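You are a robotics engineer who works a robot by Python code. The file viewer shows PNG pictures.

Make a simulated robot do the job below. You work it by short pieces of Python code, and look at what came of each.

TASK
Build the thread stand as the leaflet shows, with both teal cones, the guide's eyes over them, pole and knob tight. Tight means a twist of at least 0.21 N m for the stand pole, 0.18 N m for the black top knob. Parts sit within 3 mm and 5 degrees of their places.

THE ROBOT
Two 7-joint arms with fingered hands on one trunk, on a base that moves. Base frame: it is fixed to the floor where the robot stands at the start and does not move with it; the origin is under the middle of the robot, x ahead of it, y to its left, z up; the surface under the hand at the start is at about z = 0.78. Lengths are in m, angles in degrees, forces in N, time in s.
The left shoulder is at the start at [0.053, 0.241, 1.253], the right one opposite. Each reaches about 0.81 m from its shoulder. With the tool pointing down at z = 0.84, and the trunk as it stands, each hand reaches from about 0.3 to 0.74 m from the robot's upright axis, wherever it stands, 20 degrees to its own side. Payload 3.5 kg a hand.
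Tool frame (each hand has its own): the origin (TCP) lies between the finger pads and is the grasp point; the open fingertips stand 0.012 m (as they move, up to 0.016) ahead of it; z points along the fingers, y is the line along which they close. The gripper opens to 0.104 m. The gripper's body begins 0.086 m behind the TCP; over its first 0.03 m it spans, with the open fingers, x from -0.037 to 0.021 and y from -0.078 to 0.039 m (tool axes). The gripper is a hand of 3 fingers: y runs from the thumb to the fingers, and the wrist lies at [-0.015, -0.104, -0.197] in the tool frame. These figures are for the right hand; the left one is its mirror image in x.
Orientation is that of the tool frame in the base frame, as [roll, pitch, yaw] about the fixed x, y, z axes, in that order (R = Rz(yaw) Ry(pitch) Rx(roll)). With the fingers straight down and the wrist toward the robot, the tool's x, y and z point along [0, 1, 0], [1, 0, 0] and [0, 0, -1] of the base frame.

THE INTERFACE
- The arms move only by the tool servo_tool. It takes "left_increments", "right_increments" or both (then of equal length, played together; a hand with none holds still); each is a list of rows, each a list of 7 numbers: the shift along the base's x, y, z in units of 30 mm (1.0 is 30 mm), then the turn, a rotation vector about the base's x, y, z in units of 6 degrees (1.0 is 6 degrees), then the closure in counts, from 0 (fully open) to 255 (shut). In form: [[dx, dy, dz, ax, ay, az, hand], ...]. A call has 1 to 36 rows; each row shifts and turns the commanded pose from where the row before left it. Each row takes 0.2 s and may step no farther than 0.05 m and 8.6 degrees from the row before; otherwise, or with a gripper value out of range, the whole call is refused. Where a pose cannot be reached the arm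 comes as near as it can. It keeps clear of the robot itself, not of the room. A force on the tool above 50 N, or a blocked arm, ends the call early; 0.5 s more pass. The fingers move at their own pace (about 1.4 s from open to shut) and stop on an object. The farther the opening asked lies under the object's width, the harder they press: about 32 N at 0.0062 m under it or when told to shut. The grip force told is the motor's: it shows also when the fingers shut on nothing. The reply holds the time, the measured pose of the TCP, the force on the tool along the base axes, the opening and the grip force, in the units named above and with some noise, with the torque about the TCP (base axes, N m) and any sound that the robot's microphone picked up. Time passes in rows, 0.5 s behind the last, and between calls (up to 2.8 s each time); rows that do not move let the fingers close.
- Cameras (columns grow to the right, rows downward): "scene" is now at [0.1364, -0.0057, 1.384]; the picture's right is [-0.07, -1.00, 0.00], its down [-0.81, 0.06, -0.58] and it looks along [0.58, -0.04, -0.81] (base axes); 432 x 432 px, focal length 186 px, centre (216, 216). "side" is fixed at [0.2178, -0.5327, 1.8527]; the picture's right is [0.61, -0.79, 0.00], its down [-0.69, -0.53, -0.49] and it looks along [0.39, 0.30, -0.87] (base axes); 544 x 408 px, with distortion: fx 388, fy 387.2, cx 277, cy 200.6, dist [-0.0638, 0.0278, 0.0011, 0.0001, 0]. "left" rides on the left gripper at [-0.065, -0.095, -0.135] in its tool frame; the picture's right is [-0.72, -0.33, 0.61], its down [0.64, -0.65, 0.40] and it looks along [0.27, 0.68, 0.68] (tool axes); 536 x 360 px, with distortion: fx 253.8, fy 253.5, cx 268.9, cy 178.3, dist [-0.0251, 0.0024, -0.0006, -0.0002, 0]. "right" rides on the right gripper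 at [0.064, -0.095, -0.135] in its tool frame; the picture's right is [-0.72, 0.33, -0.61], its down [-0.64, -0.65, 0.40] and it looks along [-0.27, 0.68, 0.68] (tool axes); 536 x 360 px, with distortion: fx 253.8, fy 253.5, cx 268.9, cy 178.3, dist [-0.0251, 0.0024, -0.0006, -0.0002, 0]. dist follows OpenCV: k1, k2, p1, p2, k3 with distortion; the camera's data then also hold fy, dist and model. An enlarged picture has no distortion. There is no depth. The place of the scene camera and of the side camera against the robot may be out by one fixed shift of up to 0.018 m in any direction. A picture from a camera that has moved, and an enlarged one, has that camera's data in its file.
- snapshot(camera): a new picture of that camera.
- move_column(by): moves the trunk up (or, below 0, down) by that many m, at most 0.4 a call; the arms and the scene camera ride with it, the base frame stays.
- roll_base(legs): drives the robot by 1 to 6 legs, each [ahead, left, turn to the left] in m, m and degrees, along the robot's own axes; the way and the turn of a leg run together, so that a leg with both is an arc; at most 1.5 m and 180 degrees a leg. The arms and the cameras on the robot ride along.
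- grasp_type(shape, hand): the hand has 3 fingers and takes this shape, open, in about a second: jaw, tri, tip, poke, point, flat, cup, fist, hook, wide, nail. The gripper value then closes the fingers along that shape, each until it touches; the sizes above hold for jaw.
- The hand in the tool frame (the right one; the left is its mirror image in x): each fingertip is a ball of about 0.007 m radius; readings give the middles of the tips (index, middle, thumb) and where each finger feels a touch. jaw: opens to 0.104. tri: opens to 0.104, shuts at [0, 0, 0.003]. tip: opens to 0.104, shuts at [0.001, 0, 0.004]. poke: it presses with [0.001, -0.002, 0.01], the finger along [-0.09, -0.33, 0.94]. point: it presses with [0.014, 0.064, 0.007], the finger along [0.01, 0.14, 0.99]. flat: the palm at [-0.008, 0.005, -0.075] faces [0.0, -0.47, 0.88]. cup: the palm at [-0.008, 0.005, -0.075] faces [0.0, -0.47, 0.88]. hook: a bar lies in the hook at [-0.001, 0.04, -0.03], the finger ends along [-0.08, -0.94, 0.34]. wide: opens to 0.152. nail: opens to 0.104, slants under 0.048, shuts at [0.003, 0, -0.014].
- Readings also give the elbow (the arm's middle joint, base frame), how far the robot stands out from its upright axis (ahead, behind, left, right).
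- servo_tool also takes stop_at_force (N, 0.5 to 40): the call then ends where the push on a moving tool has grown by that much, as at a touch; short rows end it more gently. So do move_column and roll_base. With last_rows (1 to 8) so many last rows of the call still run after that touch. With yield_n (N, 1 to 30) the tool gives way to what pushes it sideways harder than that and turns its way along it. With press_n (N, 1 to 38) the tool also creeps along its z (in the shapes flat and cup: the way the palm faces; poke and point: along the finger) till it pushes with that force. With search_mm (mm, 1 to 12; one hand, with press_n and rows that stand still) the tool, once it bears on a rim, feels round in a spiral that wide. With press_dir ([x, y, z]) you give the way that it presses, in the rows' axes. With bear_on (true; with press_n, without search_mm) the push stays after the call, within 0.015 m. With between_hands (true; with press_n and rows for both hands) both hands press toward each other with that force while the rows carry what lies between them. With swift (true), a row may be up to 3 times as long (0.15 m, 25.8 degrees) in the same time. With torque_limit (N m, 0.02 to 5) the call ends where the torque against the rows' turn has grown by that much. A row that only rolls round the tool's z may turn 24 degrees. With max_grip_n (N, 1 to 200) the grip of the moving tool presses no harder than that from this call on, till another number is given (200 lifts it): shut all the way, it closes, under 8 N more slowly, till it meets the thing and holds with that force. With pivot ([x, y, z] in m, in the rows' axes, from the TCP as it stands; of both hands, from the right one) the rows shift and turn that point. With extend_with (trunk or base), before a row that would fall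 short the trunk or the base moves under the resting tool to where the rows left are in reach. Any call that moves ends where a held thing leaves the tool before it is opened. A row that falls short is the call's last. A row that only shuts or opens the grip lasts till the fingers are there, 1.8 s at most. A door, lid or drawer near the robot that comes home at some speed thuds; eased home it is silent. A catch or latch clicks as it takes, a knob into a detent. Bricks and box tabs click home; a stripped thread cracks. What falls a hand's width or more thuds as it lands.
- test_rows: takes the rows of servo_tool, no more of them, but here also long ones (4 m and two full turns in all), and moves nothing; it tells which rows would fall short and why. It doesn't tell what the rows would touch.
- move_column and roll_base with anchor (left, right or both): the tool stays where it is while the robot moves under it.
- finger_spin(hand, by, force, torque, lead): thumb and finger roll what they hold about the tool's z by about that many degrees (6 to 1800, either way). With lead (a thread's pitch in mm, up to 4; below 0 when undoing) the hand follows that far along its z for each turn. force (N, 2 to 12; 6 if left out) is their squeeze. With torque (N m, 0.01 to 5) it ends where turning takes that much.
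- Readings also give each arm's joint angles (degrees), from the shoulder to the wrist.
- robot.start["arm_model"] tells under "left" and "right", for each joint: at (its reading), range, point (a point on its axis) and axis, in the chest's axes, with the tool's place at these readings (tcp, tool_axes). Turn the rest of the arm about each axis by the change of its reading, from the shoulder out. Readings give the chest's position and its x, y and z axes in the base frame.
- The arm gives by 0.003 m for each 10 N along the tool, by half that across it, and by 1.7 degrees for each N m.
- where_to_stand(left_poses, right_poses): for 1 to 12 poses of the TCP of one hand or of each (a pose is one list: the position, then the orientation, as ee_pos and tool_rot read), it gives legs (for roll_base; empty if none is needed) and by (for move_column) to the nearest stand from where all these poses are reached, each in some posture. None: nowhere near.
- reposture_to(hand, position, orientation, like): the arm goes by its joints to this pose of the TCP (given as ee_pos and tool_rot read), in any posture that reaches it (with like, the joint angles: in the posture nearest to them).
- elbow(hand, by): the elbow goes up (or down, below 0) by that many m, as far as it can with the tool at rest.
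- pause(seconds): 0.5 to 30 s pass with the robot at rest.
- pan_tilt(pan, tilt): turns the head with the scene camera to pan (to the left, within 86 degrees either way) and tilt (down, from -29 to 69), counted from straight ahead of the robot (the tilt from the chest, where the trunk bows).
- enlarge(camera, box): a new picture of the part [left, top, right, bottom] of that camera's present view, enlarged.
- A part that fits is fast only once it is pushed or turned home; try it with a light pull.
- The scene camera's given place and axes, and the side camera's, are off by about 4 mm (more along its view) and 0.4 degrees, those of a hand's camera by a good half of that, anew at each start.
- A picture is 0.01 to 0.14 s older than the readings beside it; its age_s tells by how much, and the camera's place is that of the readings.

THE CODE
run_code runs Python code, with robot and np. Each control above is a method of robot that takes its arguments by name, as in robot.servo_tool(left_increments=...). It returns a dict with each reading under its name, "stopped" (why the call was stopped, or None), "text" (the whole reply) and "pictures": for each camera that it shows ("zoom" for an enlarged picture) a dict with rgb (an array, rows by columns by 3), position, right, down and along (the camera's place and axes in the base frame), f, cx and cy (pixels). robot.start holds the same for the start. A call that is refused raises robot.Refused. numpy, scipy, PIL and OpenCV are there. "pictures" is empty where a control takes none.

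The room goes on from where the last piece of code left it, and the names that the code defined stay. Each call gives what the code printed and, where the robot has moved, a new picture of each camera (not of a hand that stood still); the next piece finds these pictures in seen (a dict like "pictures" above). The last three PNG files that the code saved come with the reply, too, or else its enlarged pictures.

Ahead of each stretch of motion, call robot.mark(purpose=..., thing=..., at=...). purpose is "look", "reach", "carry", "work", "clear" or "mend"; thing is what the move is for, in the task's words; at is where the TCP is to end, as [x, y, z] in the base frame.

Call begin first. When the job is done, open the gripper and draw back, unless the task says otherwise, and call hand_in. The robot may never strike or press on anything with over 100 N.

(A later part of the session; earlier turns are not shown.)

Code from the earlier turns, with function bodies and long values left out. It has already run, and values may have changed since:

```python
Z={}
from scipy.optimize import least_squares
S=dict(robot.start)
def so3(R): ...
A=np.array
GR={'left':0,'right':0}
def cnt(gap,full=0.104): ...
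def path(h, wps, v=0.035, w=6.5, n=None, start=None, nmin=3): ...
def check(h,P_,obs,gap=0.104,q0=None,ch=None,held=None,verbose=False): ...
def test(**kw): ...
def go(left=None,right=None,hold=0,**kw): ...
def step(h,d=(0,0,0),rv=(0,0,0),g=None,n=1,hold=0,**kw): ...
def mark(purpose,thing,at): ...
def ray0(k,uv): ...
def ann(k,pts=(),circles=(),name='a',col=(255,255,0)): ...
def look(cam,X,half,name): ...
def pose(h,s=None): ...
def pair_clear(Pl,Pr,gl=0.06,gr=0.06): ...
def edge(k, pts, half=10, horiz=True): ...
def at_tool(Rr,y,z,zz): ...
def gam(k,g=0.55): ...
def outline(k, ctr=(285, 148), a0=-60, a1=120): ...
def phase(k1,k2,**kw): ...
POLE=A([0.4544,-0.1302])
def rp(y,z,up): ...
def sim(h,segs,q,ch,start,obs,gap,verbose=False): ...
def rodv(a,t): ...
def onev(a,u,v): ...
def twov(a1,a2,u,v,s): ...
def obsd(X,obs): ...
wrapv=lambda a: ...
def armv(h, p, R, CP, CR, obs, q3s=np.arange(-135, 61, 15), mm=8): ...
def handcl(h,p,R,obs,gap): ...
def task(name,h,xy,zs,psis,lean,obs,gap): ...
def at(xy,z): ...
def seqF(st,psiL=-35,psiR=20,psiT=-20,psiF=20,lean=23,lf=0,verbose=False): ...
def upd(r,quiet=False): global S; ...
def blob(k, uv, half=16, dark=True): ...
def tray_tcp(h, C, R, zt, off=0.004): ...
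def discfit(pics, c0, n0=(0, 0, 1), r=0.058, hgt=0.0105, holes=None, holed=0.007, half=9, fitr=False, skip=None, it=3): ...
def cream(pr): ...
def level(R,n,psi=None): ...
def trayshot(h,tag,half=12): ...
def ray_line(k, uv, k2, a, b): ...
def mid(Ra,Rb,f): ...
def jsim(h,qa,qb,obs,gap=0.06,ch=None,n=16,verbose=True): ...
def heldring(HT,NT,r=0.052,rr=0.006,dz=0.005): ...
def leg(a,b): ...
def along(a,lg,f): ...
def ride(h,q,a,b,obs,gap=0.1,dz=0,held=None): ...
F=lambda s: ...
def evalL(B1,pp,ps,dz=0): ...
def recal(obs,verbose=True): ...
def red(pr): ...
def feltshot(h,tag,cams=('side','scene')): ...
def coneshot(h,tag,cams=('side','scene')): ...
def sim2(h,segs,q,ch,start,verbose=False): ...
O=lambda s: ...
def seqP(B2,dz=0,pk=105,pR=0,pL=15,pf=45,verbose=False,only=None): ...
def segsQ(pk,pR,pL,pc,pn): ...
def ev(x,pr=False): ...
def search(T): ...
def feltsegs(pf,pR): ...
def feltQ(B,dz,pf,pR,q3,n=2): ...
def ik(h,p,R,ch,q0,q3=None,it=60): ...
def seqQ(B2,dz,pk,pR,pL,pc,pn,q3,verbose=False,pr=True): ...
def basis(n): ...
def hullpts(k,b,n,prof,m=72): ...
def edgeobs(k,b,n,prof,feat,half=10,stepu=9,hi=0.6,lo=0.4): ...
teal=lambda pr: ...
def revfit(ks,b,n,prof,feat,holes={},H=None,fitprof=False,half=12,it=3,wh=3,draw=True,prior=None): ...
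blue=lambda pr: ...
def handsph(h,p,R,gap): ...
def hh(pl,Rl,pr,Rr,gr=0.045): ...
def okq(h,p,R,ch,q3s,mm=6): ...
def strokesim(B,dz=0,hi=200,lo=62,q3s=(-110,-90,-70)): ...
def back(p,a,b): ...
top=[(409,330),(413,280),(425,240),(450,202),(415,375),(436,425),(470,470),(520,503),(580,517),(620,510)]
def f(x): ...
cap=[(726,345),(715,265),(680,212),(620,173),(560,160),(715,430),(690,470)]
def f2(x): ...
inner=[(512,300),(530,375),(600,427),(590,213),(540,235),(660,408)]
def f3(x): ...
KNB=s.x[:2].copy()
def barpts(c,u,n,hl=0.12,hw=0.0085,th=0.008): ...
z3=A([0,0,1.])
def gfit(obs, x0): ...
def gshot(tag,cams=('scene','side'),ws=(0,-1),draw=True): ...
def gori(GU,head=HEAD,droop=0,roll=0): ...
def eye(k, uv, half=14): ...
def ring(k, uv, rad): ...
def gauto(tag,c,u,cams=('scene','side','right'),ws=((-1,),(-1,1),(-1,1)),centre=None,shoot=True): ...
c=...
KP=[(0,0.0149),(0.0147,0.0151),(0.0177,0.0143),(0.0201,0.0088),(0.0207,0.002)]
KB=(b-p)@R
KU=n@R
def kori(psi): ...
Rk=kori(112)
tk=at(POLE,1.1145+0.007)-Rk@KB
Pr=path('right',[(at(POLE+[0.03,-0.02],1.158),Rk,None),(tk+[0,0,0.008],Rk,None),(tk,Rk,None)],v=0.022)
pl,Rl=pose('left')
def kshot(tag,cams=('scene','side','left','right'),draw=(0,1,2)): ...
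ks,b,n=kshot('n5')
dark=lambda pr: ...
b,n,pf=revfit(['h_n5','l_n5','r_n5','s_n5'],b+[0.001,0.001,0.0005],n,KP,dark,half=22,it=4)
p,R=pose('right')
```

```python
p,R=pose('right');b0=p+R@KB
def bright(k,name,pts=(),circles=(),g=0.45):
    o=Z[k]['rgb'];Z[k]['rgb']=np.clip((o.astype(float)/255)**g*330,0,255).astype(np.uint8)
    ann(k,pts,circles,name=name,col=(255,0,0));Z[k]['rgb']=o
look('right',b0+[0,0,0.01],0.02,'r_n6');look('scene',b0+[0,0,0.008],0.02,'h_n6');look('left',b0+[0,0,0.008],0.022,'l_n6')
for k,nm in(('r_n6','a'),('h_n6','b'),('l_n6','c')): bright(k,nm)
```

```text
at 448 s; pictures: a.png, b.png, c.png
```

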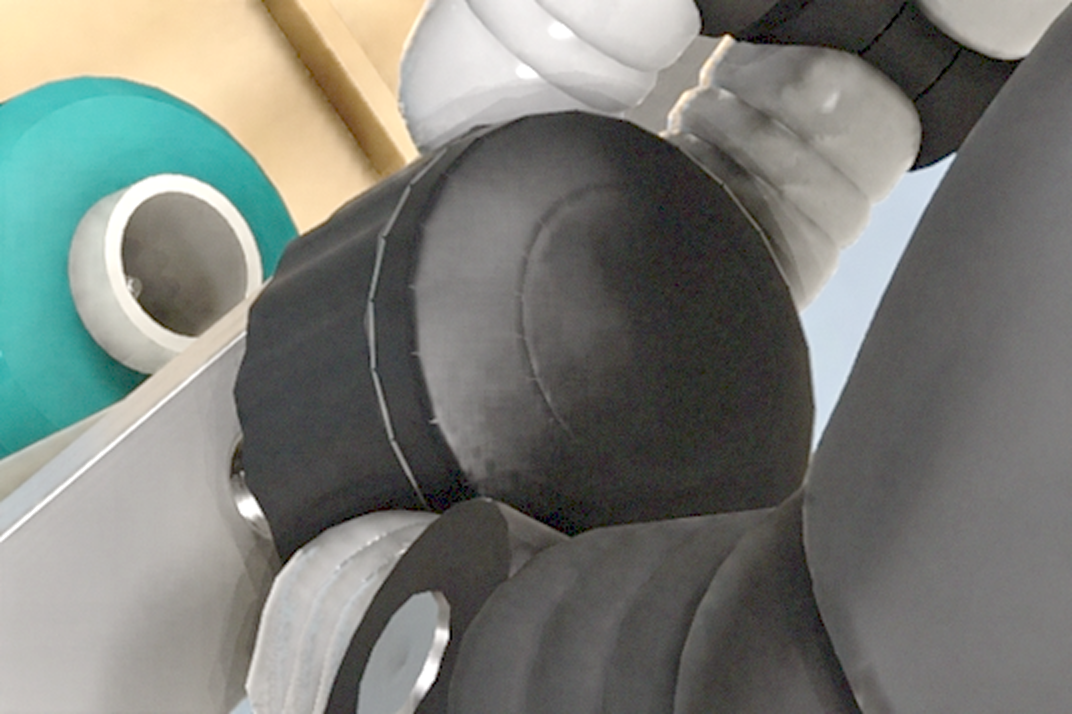

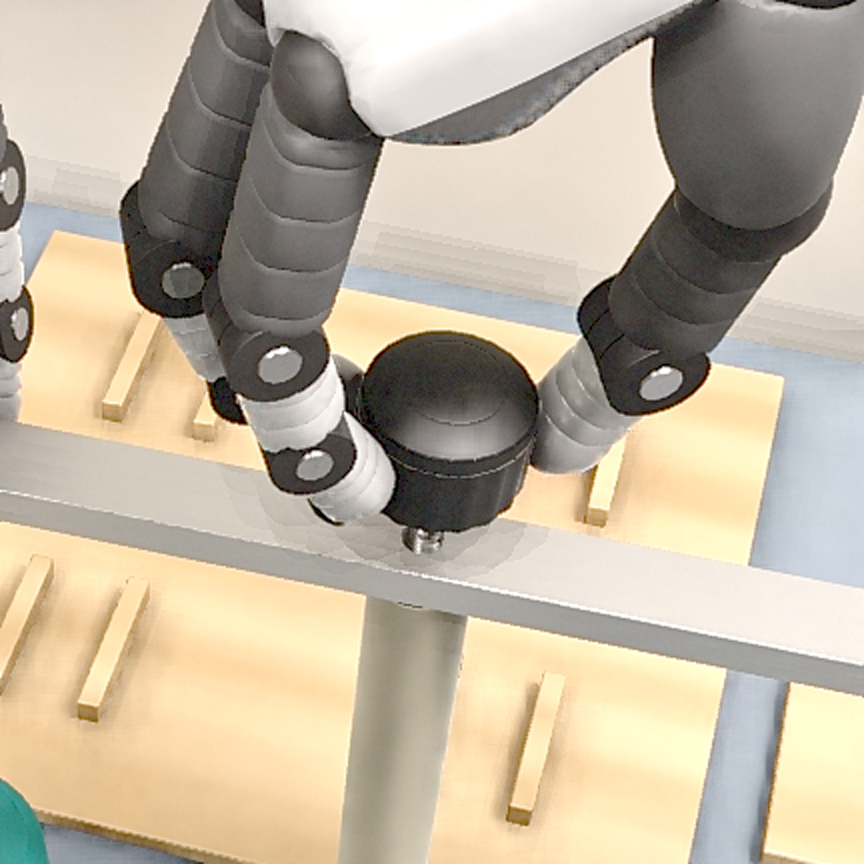

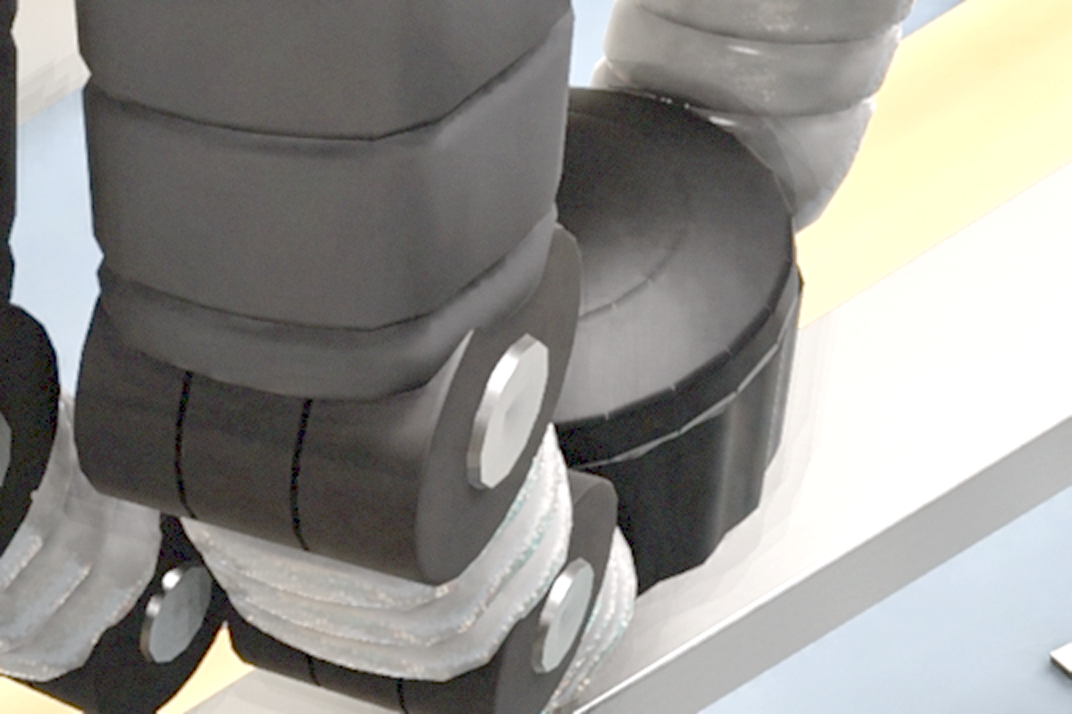

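```python
KO={'r_n6':{'A':[(369,330),(373,290),(382,238),(410,186),(374,370),(393,440),(420,500)],'B':[(414,290),(416,352),(435,422),(462,475),(420,240),(575,111),(625,119),(670,141),(722,184),(765,240),(797,306),(814,400),(811,445)],'C':[(521,300),(528,255),(552,207),(600,186),(524,345),(535,385),(565,428)],'O':[(234,388),(247,310),(290,240),(247,480)]},
'h_n6':{'A':[(400,461),(440,475),(480,474),(510,460),(532,438)],'B':[(400,446),(440,460),(480,459),(515,443),(538,405),(362,390)],'C':[(405,402),(425,420),(455,426),(485,419),(503,395)],'O':[(400,523),(447,532),(490,523),(515,498)]},
'l_n6':{'A':[(590,467),(680,432),(738,391),(778,345),(801,280)],'B':[(560,428),(605,416),(675,386),(730,354),(770,311),(794,258),(785,205),(750,152),(690,109)],'C':[(590,316),(645,282),(680,243)],'O':[(700,565),(755,505),(778,450)]}}
K1={'r_n1':{'A':top,'O':[(326,350),(331,405),(352,465),(395,517),(445,545),(370,248)],'B':cap+[(437,300),(442,370),(470,430),(520,478),(570,499)],'C':inner}}
def ringres(k,obs,b,n,G):
    o_=[]
    for nm,pts in obs.items():
        h_,r_=G[nm]
        for uv in pts:
            o,d=ray0(k,uv);c_=b+h_*n;X=o+d*((c_-o)@n)/(d@n);o_.append((np.linalg.norm(X-c_)-r_)*1000)
    return o_
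def f(x):
    G={'O':(0,x[0]),'A':(x[1],x[2]),'B':(x[3],x[4]),'C':(x[5],x[6])};n=A([x[12],x[13],1]);n/=np.linalg.norm(n)
    o=ringres('r_n1',K1['r_n1'],A([x[7],x[8],0.787]),z3,G)
    for i,k in enumerate(KO): off=x[14+3*i:17+3*i];o+=ringres(k,KO[k],x[9:12]+off,n,G)+list(off/0.0007*0.2)
    return o
s=least_squares(f,np.r_[0.0151,0.0147,0.0151,0.0177,0.0143,0.0201,0.0088,KNB,b0,0,0,np.zeros(9)],x_scale=[.001]*12+[.02]*2+[.001]*9,loss='soft_l1',f_scale=0.2)
x=s.x;print('geom',x[:7].round(4),'b',x[9:12].round(4),x[9:11]-POLE,'tilt',np.degrees(x[12:14]).round(1),'offs',(x[14:]*1000).round(1),'rms',np.sqrt(np.mean(s.fun**2)).round(2))
cov=np.linalg.inv(s.jac.T@s.jac)*0.17**2;print(np.degrees(np.sqrt(np.diag(cov))[12:14]))
KG={'O':(0,x[0]),'A':(x[1],x[2]),'B':(x[3],x[4]),'C':(x[5],x[6])}
```

```text
geom [0.0152 0.0142 0.015  0.0173 0.0144 0.0196 0.0089] b [ 0.4558 -0.1299  1.1214] [0.0014 0.0003] tilt [-2.4 -3.2] offs [-1.7  0.5  0.   0.5  0.1 -0.1  0.2 -0.7  0.1] rms 0.17
[0.3685 0.2997]
at 448 s; pictures: none, as the robot has not moved
```

```python
n=A([x[12],x[13],1]);n/=np.linalg.norm(n);p,R=pose('right');KU=n@R;bw=x[9:12]+(x[17:20]+x[20:23])/2*0.7;print(KU,(x[9:12]+x[14:17]-p)@R,(bw-p)@R)
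KBw=(bw-p)@R;KB=(x[9:12]+x[14:17]-p)@R
Rk=kori(112);tk=at(POLE+[0,-0.0002],1.1145+0.0035)-Rk@KBw;print(tk-p,np.degrees(so3(Rk@R.T)))
r=go(right=path('right',[(tk,Rk,None)],n=4))
p,R=pose('right');b0=p+R@KBw;print(b0,b0[:2]-POLE)
look('right',b0+[0,0,0.01],0.02,'r_n7');look('scene',b0+[0,0,0.008],0.02,'h_n7');look('left',b0+[0,0,0.008],0.022,'l_n7');look('side',b0+[0,0,0.008],0.022,'s_n7')
n=R@KU
for k,nm in(('s_n7','a'),('h_n7','b'),('l_n7','c')): bright(k,nm,[at(POLE,1.105)],[(b0+KG[q_][0]*n,KG[q_][1],n) for q_ in 'OA'])
```

```text
[ 0.0036  0.0044 -1.    ] [-0.0016  0.0015  0.014 ] [-0.0031  0.0001  0.014 ]
[-0.0011  0.0004 -0.0031] [-3.1525  2.4085  0.0278]
right p [0.4526, -0.1317, 1.1318] rot [179.8, -0.3, -158.1] F [-0.5, 0.0, -0.3] T [0.01, 0.0, 0.02] gap 0.0236 grip 12.1
   q [110.6, 46.0, -95.0, 115.6, 117.5, -56.6, -25.0] elbow [0.4857, -0.5004, 1.3193] tips [[0.0083, 0.0175, 0.0035], [-0.0091, 0.0193, 0.0027], [0.0, -0.0194, 0.0022]] chest [0.0936, -0.1862, 1.2594] t 448.7
  * left_touch : [[-0.0051, 0.007, 0.0044], [0.0114, 0.0065, 0.0028], [-0.0007, -0.0112, 0.0027]]
  * right_touch : [[0.0066, 0.0136, 0.0034], [-0.0086, 0.0137, 0.0027], [-0.001, -0.0148, 0.002]]
  * right joints allow a turn about the tool's z of : [120.0, -160.0]
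[ 0.4532 -0.1296  1.1171] [-0.0012  0.0006]
at 449 s; pictures: scene, right, side, a.png, b.png, c.png
```

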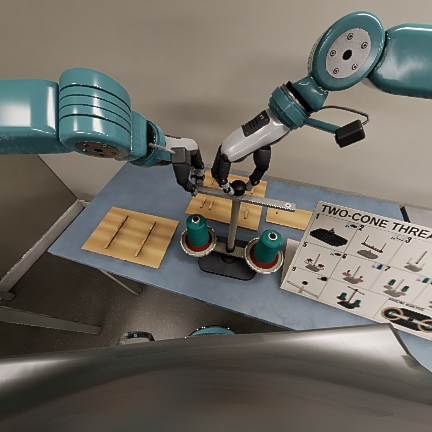

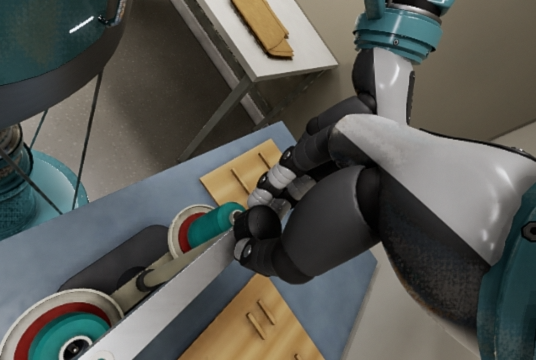

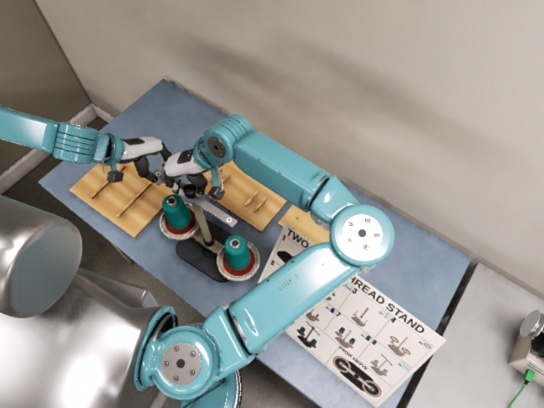

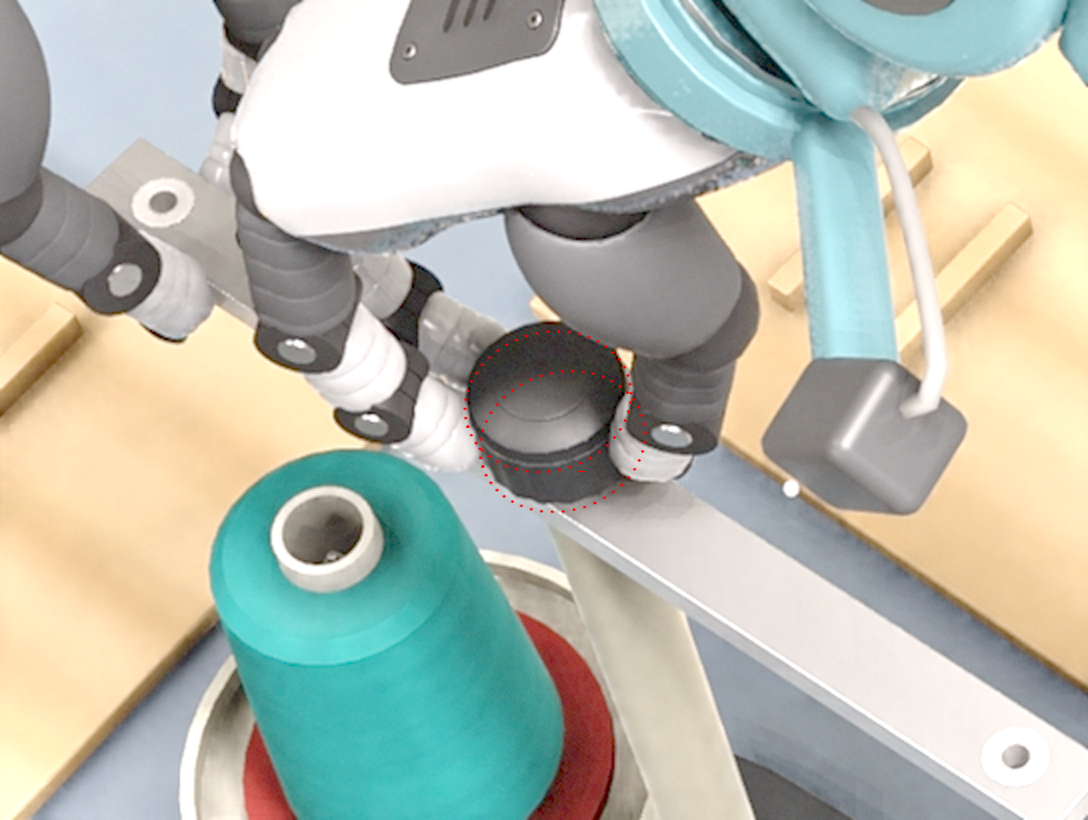

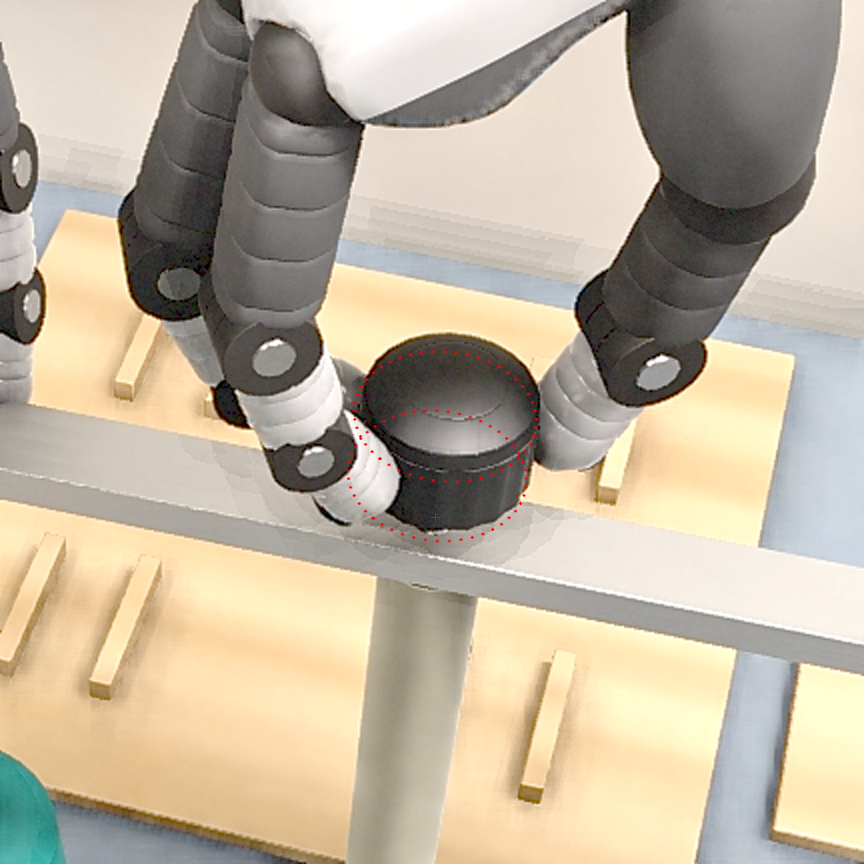

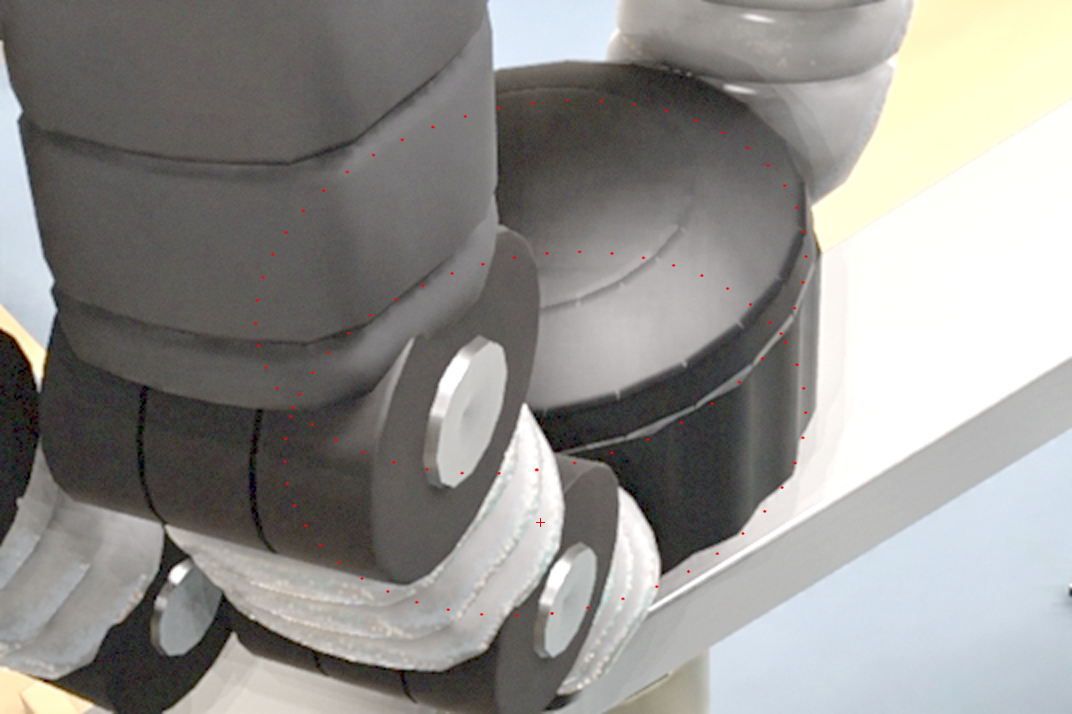

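```python
def kfit(KO,PE,b0,n0=None,tiltw=0.3):
    ks=list(KO)
    def f(x):
        n=A([x[3],x[4],1]);n/=np.linalg.norm(n);o=[]
        for i,k in enumerate(ks):
            off=x[5+3*i:8+3*i];o+=ringres(k,KO[k],x[:3]+off,n,KG)+list(off/(0.0003 if k[0]=='s' else 0.001)*0.2)
            for uv in PE.get(k,[]):
                oo,d=ray0(k,uv);nn=np.cross(d,[0,0,1]);nn/=np.linalg.norm(nn);o.append(2*(abs((oo-at(POLE,1.07)-off)@nn)-0.0094)*1000)
        return o
    s=least_squares(f,np.r_[b0,0,0,np.zeros(3*len(ks))],x_scale=[.001]*3+[.02]*2+[.001]*3*len(ks),loss='soft_l1',f_scale=0.2);x=s.x
    print('b',x[:3].round(4),'off pole mm',((x[:2]-POLE)*1000).round(1),'tilt',np.degrees(x[3:5]).round(1),'offs',(x[5:]*1000).round(1),'rms',np.sqrt(np.mean(s.fun**2)).round(2));return x[:3]
KO={'s_n7':{'A':[(490,447),(520,462),(545,466),(575,460),(600,443)],'B':[(468,400),(478,358),(510,330)],'C':[(500,400),(520,417),(550,420),(578,405)],'O':[(500,485),(520,497),(560,501),(600,490)]},
'h_n7':{'A':[(405,460),(445,471),(485,467),(520,450),(534,435)],'B':[(405,444),(445,456),(485,452),(520,434),(539,400),(364,392)],'C':[(410,404),(435,418),(465,419),(495,407)],'O':[(405,521),(440,529),(485,524),(515,505)]},
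'l_n7':{'A':[(570,452),(630,436),(695,407),(750,370),(790,322),(818,252)],'B':[(540,411),(618,393),(686,364),(741,325),(785,278),(807,228),(800,175),(765,122),(700,78)],'C':[(545,308),(580,301),(622,284),(660,257),(683,228)],'O':[(690,555),(742,532),(795,472),(815,410)]}}
PE={'s_n7':edge('s_n7',[(607,690),(707,690),(585,625)]),'h_n7':edge('h_n7',[(373,620),(474,620),(368,660),(468,660)]),'l_n7':edge('l_n7',[(708,690),(708,705)])};print(PE)
b=kfit(KO,PE,b0)
```

```text
{'s_n7': [(np.float64(601.25), np.float64(690.0)), (np.float64(710.75), np.float64(690.0)), (np.float64(584.0), np.float64(625.0))], 'h_n7': [(np.float64(372.75), np.float64(620.0)), (np.float64(474.75), np.float64(620.0)), (np.float64(368.5), np.float64(660.0)), (np.float64(469.25), np.float64(660.0))], 'l_n7': [(np.float64(709.0), np.float64(690.0)), (np.float64(709.25), np.float64(705.0))]}
b [ 0.454  -0.1297  1.1187] off pole mm [-0.4  0.5] tilt [-0.7 -0.2] offs [ 0.1  0.1  0.1  0.9 -0.2 -0.3 -0.6 -0.4 -0.6] rms 0.45
at 449 s; pictures: none, as the robot has not moved
```

```python
p,R=pose('right');pz0=p[2];kz0=b[2]
r=go(right=path('right',[(p+[0.0003,-0.0004,-0.002],None,None),(p+[0.0003,-0.0004,-0.011],None,None)],n=8),stop_at_force=3.0)
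p,R=pose('right');print(p,'knob bottom',kz0+p[2]-pz0)
b0=at(POLE,kz0+p[2]-pz0)
look('scene',b0+[0,0,0.008],0.02,'h_n8');look('left',b0+[0,0,0.008],0.022,'l_n8');look('side',b0+[0,0,0.008],0.022,'s_n8')
for k,nm in(('s_n8','a'),('h_n8','b'),('l_n8','c')): bright(k,nm,[at(POLE,1.105)],[(b0+KG[q_][0]*z3,KG[q_][1],z3) for q_ in 'OA'])
```

```text
right p [0.4518, -0.1314, 1.1218] rot [179.7, -0.2, -158.1] F [0.7, 0.2, 0.0] T [0.0, 0.0, -0.03] gap 0.0242 grip 11.6
   q [109.4, 46.3, -95.5, 116.1, 116.1, -55.6, -25.2] elbow [0.4854, -0.5028, 1.3114] tips [[0.0083, 0.0175, 0.0035], [-0.0091, 0.0193, 0.0027], [0.0, -0.0194, 0.0022]] chest [0.0935, -0.1862, 1.2594] t 450.7
  * left_touch : [[-0.0052, 0.008, 0.0037], [0.011, 0.0066, 0.0035], [0.001, -0.0107, 0.0035]]
  * right_touch : [[0.0065, 0.013, 0.0032], [-0.0088, 0.0144, 0.0037], [-0.0018, -0.0138, 0.0018]]
  * right joints allow a turn about the tool's z of : [120.0, -160.0]
[ 0.4508 -0.1312  1.1211] knob bottom 1.1086715127344453
at 451 s; pictures: scene, right, side, a.png, b.png, c.png
```

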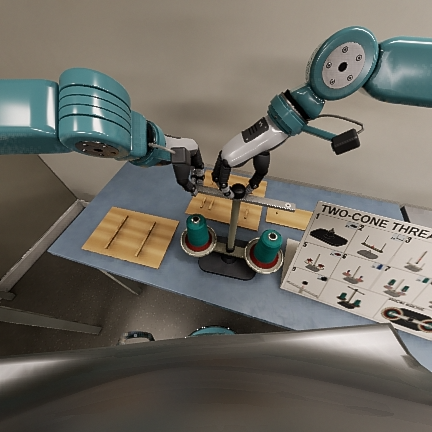

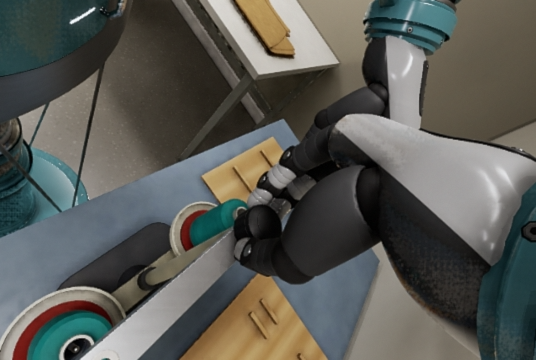

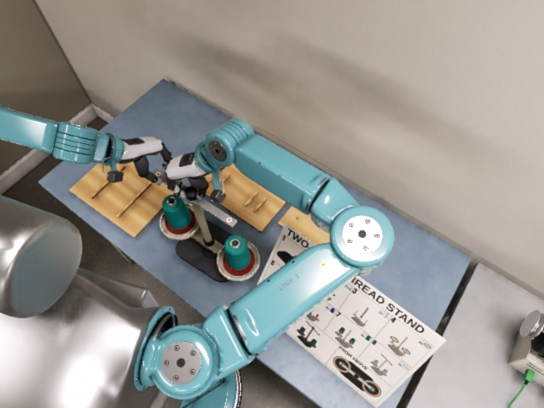

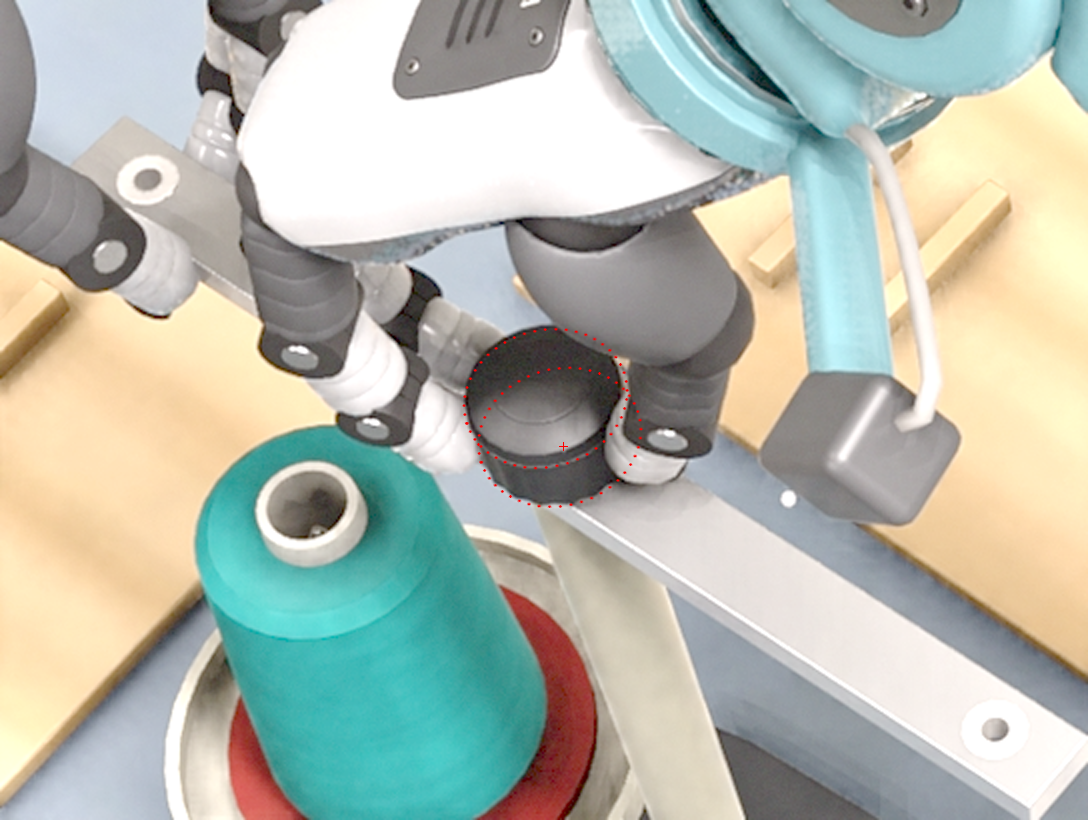

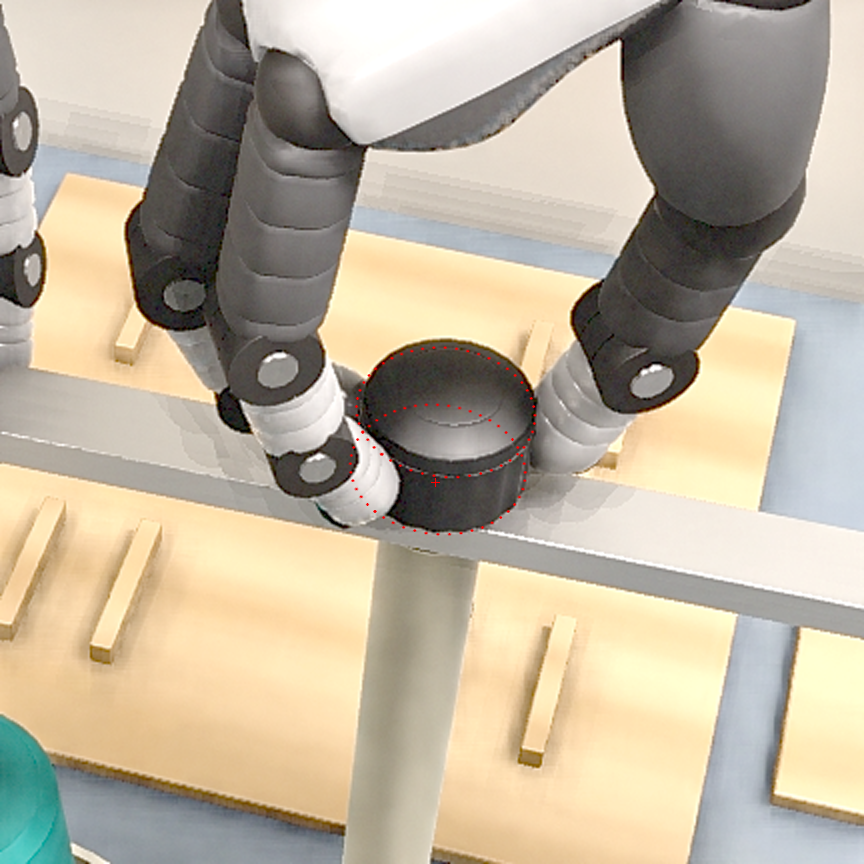

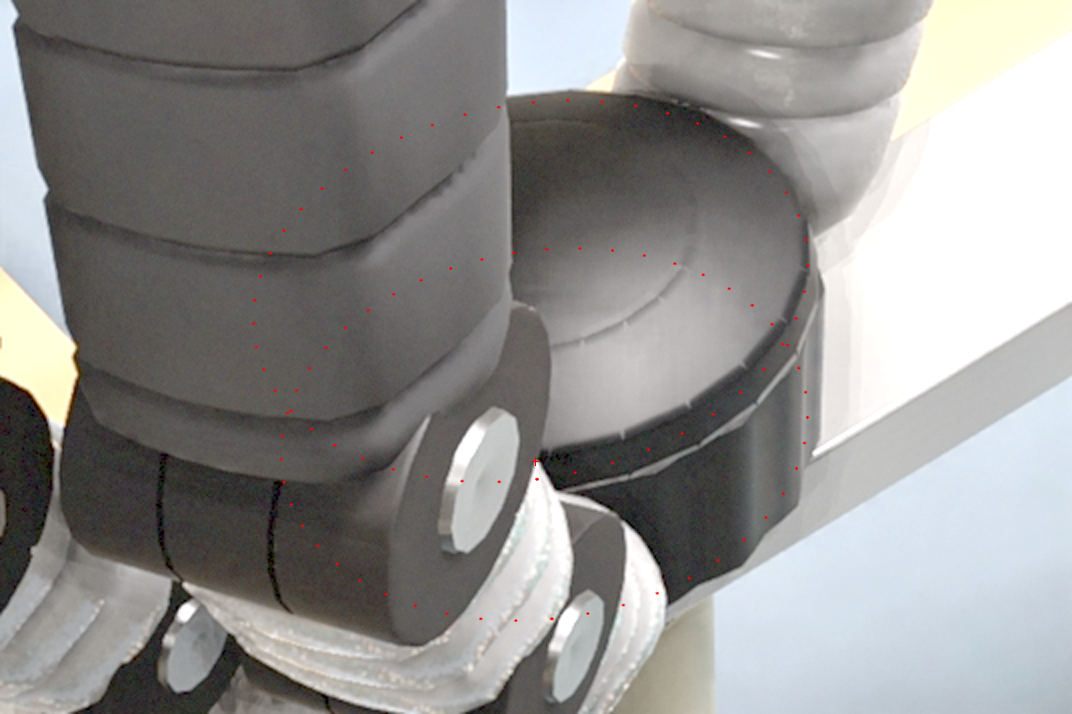

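```python
mark('work','black top knob',at(POLE,1.119))
r=step('right',d=(0.0002,0,-0.003),n=4,hold=2,stop_at_force=3.0)
p,R=pose('right');print(p,'knob bottom',kz0+p[2]-pz0);print(S['left_contact_force'],S.get('left_mean force'))
```

```text
STOPPED: stopped in row 4 (right hand): the force on the tool changed by as much as was asked; the commanded pose now lies on the row's line, as far along as the tool got
right p [0.452, -0.1313, 1.1216] rot [179.8, -0.2, -158.1] F [-1.3, -0.5, 1.5] T [0.01, 0.02, 0.0] gap 0.0239 grip 11.9
   q [109.3, 46.2, -95.4, 116.0, 116.1, -55.7, -25.2] elbow [0.4866, -0.5017, 1.3112] tips [[0.0083, 0.0175, 0.0035], [-0.0091, 0.0193, 0.0027], [0.0, -0.0194, 0.0022]] chest [0.0934, -0.1863, 1.2594] t 452.1
  * left_touch : [[-0.0055, 0.008, 0.0036], [0.0108, 0.0073, 0.003], [0.0002, -0.0111, 0.0034]]
  * right_touch : [[0.0067, 0.0132, 0.003], [-0.0083, 0.0143, 0.0027], [-0.0011, -0.0132, 0.0016]]
  * right joints allow a turn about the tool's z of : [120.0, -160.0]
  * stopped in row 4 (right hand) : the force on the tool changed by as much as was asked; the commanded pose now lies on the row's line, as far along as the tool got
[ 0.4508 -0.131   1.121 ] knob bottom 1.1085636009948008
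[-0.1, 0.4, -1.0] None
at 452 s; pictures: scene, side
```

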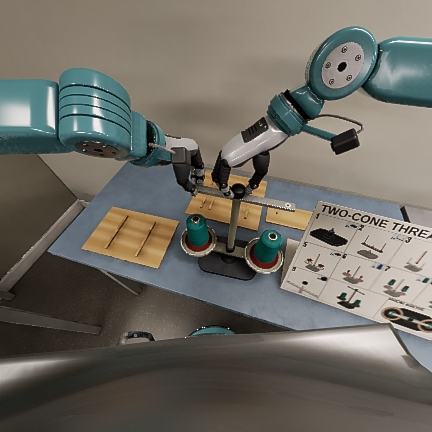

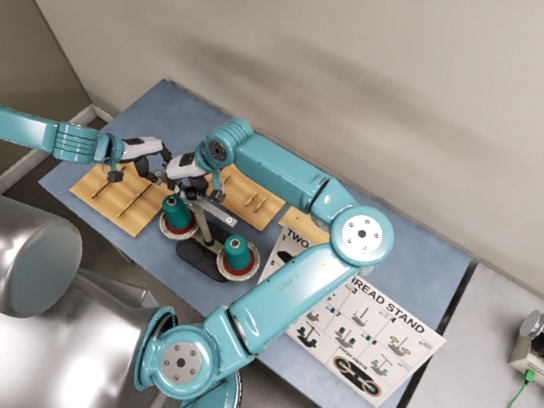

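```python
def psi_(h='right'):
    p,R=pose(h);return np.degrees(np.arctan2(R[1,1],R[0,1]))%360
def rep(r):
    p,R=pose('right');print('t',S['t'],'p',p.round(4),'psi',psi_().round(1),'gap',S['right_finger_gap'],'grip',S['right_grasp_force'],'F',S.get('right_mean force') or S['right_contact_force'],'T',S['right_ft_torque'],'| left F',S.get('left_mean force') or S['left_contact_force'],'T',S['left_ft_torque'],'q',S['right_joint angles'])
    for k in r:
        if k not in robot.start and not any(s_ in k for s_ in('touch','mean force','joints allow')): print('  *',k,':',r[k])
p,R=pose('right');piv=R@A([-0.002,0.0008,0])
pl,Rl=pose('left')
for s_ in(70,60,55,50): print(s_,hh(pl,Rl,at(POLE,1.121),O(s_)))
rw=[[0,0,0,0,0,-54/7/6,GR['right']]]*7+[[0,0,0,0,0,0,GR['right']]]*2
r=upd(robot.servo_tool(right_increments=rw,pivot=[float(v) for v in piv],press_n=3));rep(r);print(S['right_fingertips'],S['right_touch'])
def kview(tag,z,cams='shl'):
    b0=at(POLE,z)
    for c_,nm in zip(cams,'abc'):
        k=c_+'_'+tag;look({'s':'side','h':'scene','l':'left','r':'right'}[c_],b0+[0,0,0.004],0.022,k);bright(k,nm,[],[(b0+KG[q_][0]*z3,KG[q_][1],z3) for q_ in 'OA'])
kview('n9',1.1083)
```

```text
70 (33, 'idx1', 'idx1')
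60 (32, 'idx1', 'idx1')
55 (32, 'idx1', 'idx1')
50 (34, 'idx1', 'idx1')
t 454.0 p [ 0.451  -0.1288  1.1202] psi 57.9 gap 0.0243 grip 11.8 F [-0.59, -2.46, 3.0] T [-0.03, 0.03, 0.04] | left F [0.7, 0.27, -0.57] T [0.04, -0.01, 0.02] q [120.0, 44.1, -102.8, 134.8, 73.1, -60.2, 63.1]
[[0.0083, 0.0175, 0.0035], [-0.0092, 0.019, 0.0023], [0.0, -0.0194, 0.0022]] [[0.007, 0.012, 0.0027], [-0.0068, 0.013, 0.0028], [-0.0011, -0.0144, 0.0026]]
at 454 s; pictures: scene, right, side, a.png, b.png, c.png
```

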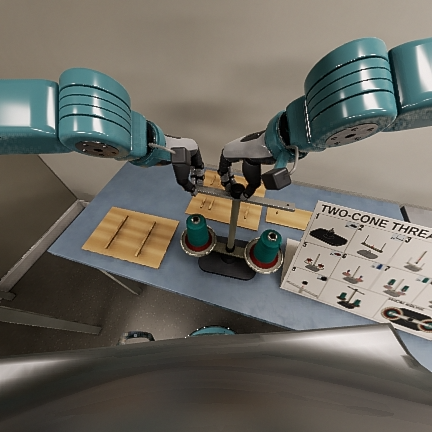

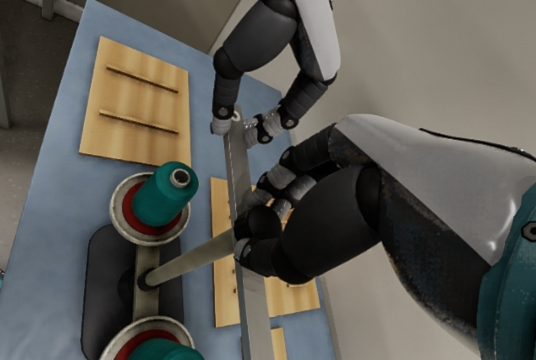

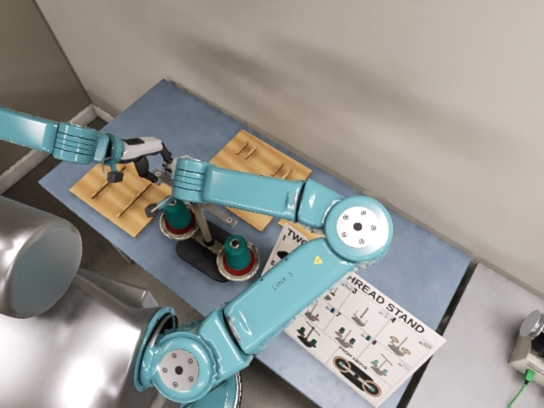

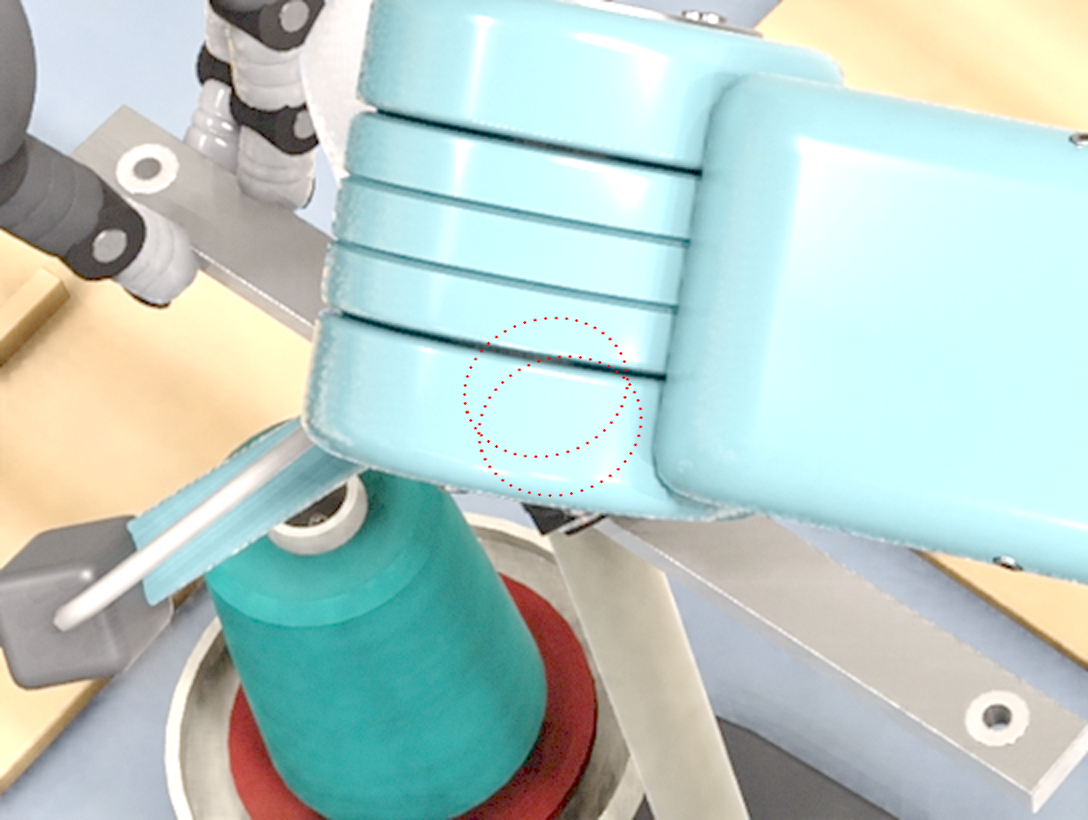

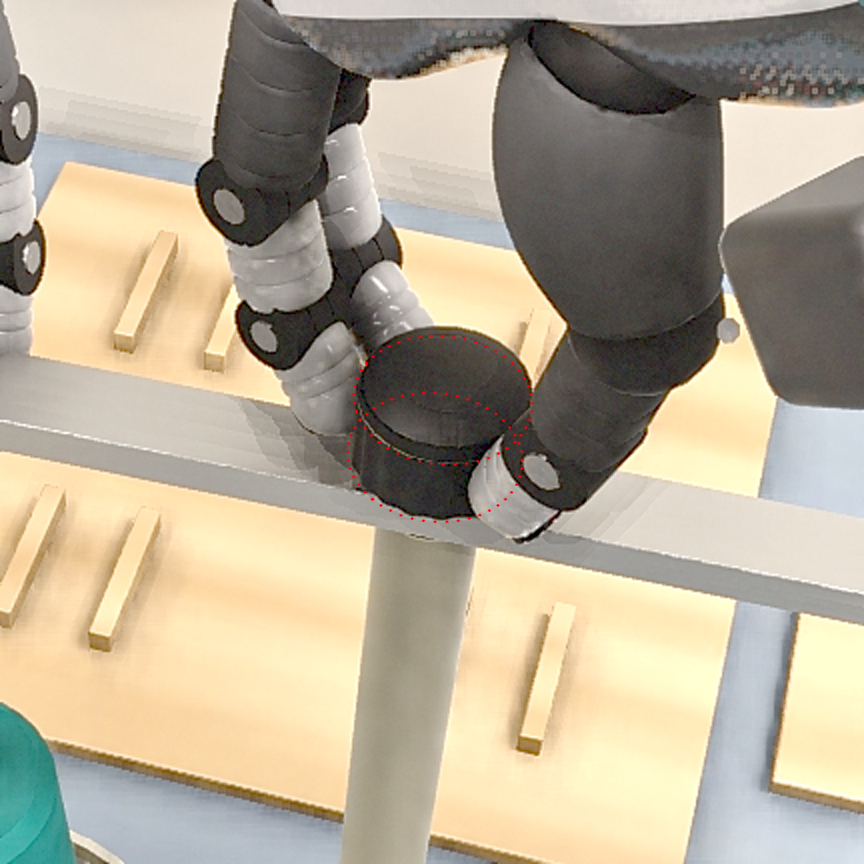

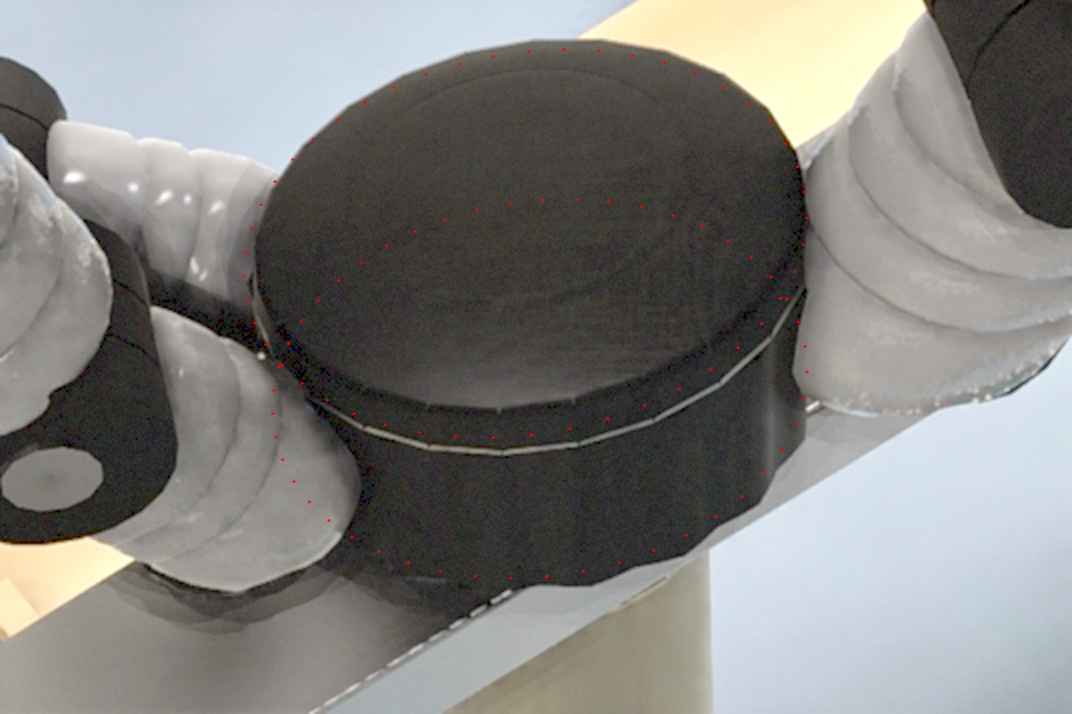

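```python
GO_=cnt(0.044);GS_=cnt(0.016)
def roll(deg,n,g,ease=True):
    p,R=pose('right');ax=-R[:,2]
    w=np.ones(n)
    if ease and n>3: w[0]=w[-1]=0.6
    w=w/w.sum()*deg
    return [[0,0,0]+[float(v) for v in ax*d_/6]+[float(g)] for d_ in w]
def still(g,n=1): return [[0,0,0,0,0,0,float(g)]]*n
p,R=pose('right');print(np.degrees(np.arccos(-R[2,2])))
rw=still(GO_)+[[0.0019/0.03,-0.0012/0.03,0.0006/0.03,0,0,1.0,GO_]]+roll(129,7,GO_)+still(GS_)+still(GS_,2)
print(robot.test_rows(right_increments=rw)['text'][:200])
r=upd(robot.servo_tool(right_increments=rw,max_grip_n=10));GR['right']=GS_;rep(r);print(S['right_fingertips'],S['right_touch'])
kview('n10',1.1083,'lhr')
```

```text
0.4315316995370336
every row is in reach
right fingertips at the last pose, as now bent (base frame): [[0.44, -0.143, 1.117], [0.435, -0.126, 1.117], [0.473, -0.126, 1.117]]
t 459.9 p [ 0.4533 -0.1296  1.1205] psi 192.8 gap 0.0248 grip 8.5 F [-0.7, -0.35, 0.12] T [-0.02, 0.01, 0.0] | left F [0.39, -0.43, -0.5] T [0.06, 0.01, 0.06] q [100.0, 20.6, -85.8, 83.8, 130.6, -105.1, -100.2]
[[0.009, 0.0193, 0.0037], [-0.0095, 0.0186, 0.003], [-0.0004, -0.0187, 0.0022]] [[0.0057, 0.0144, 0.0028], [-0.0062, 0.0159, 0.0029], [-0.0003, -0.0128, 0.0021]]
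at 460 s; pictures: scene, right, side, a.png, b.png, c.png
```

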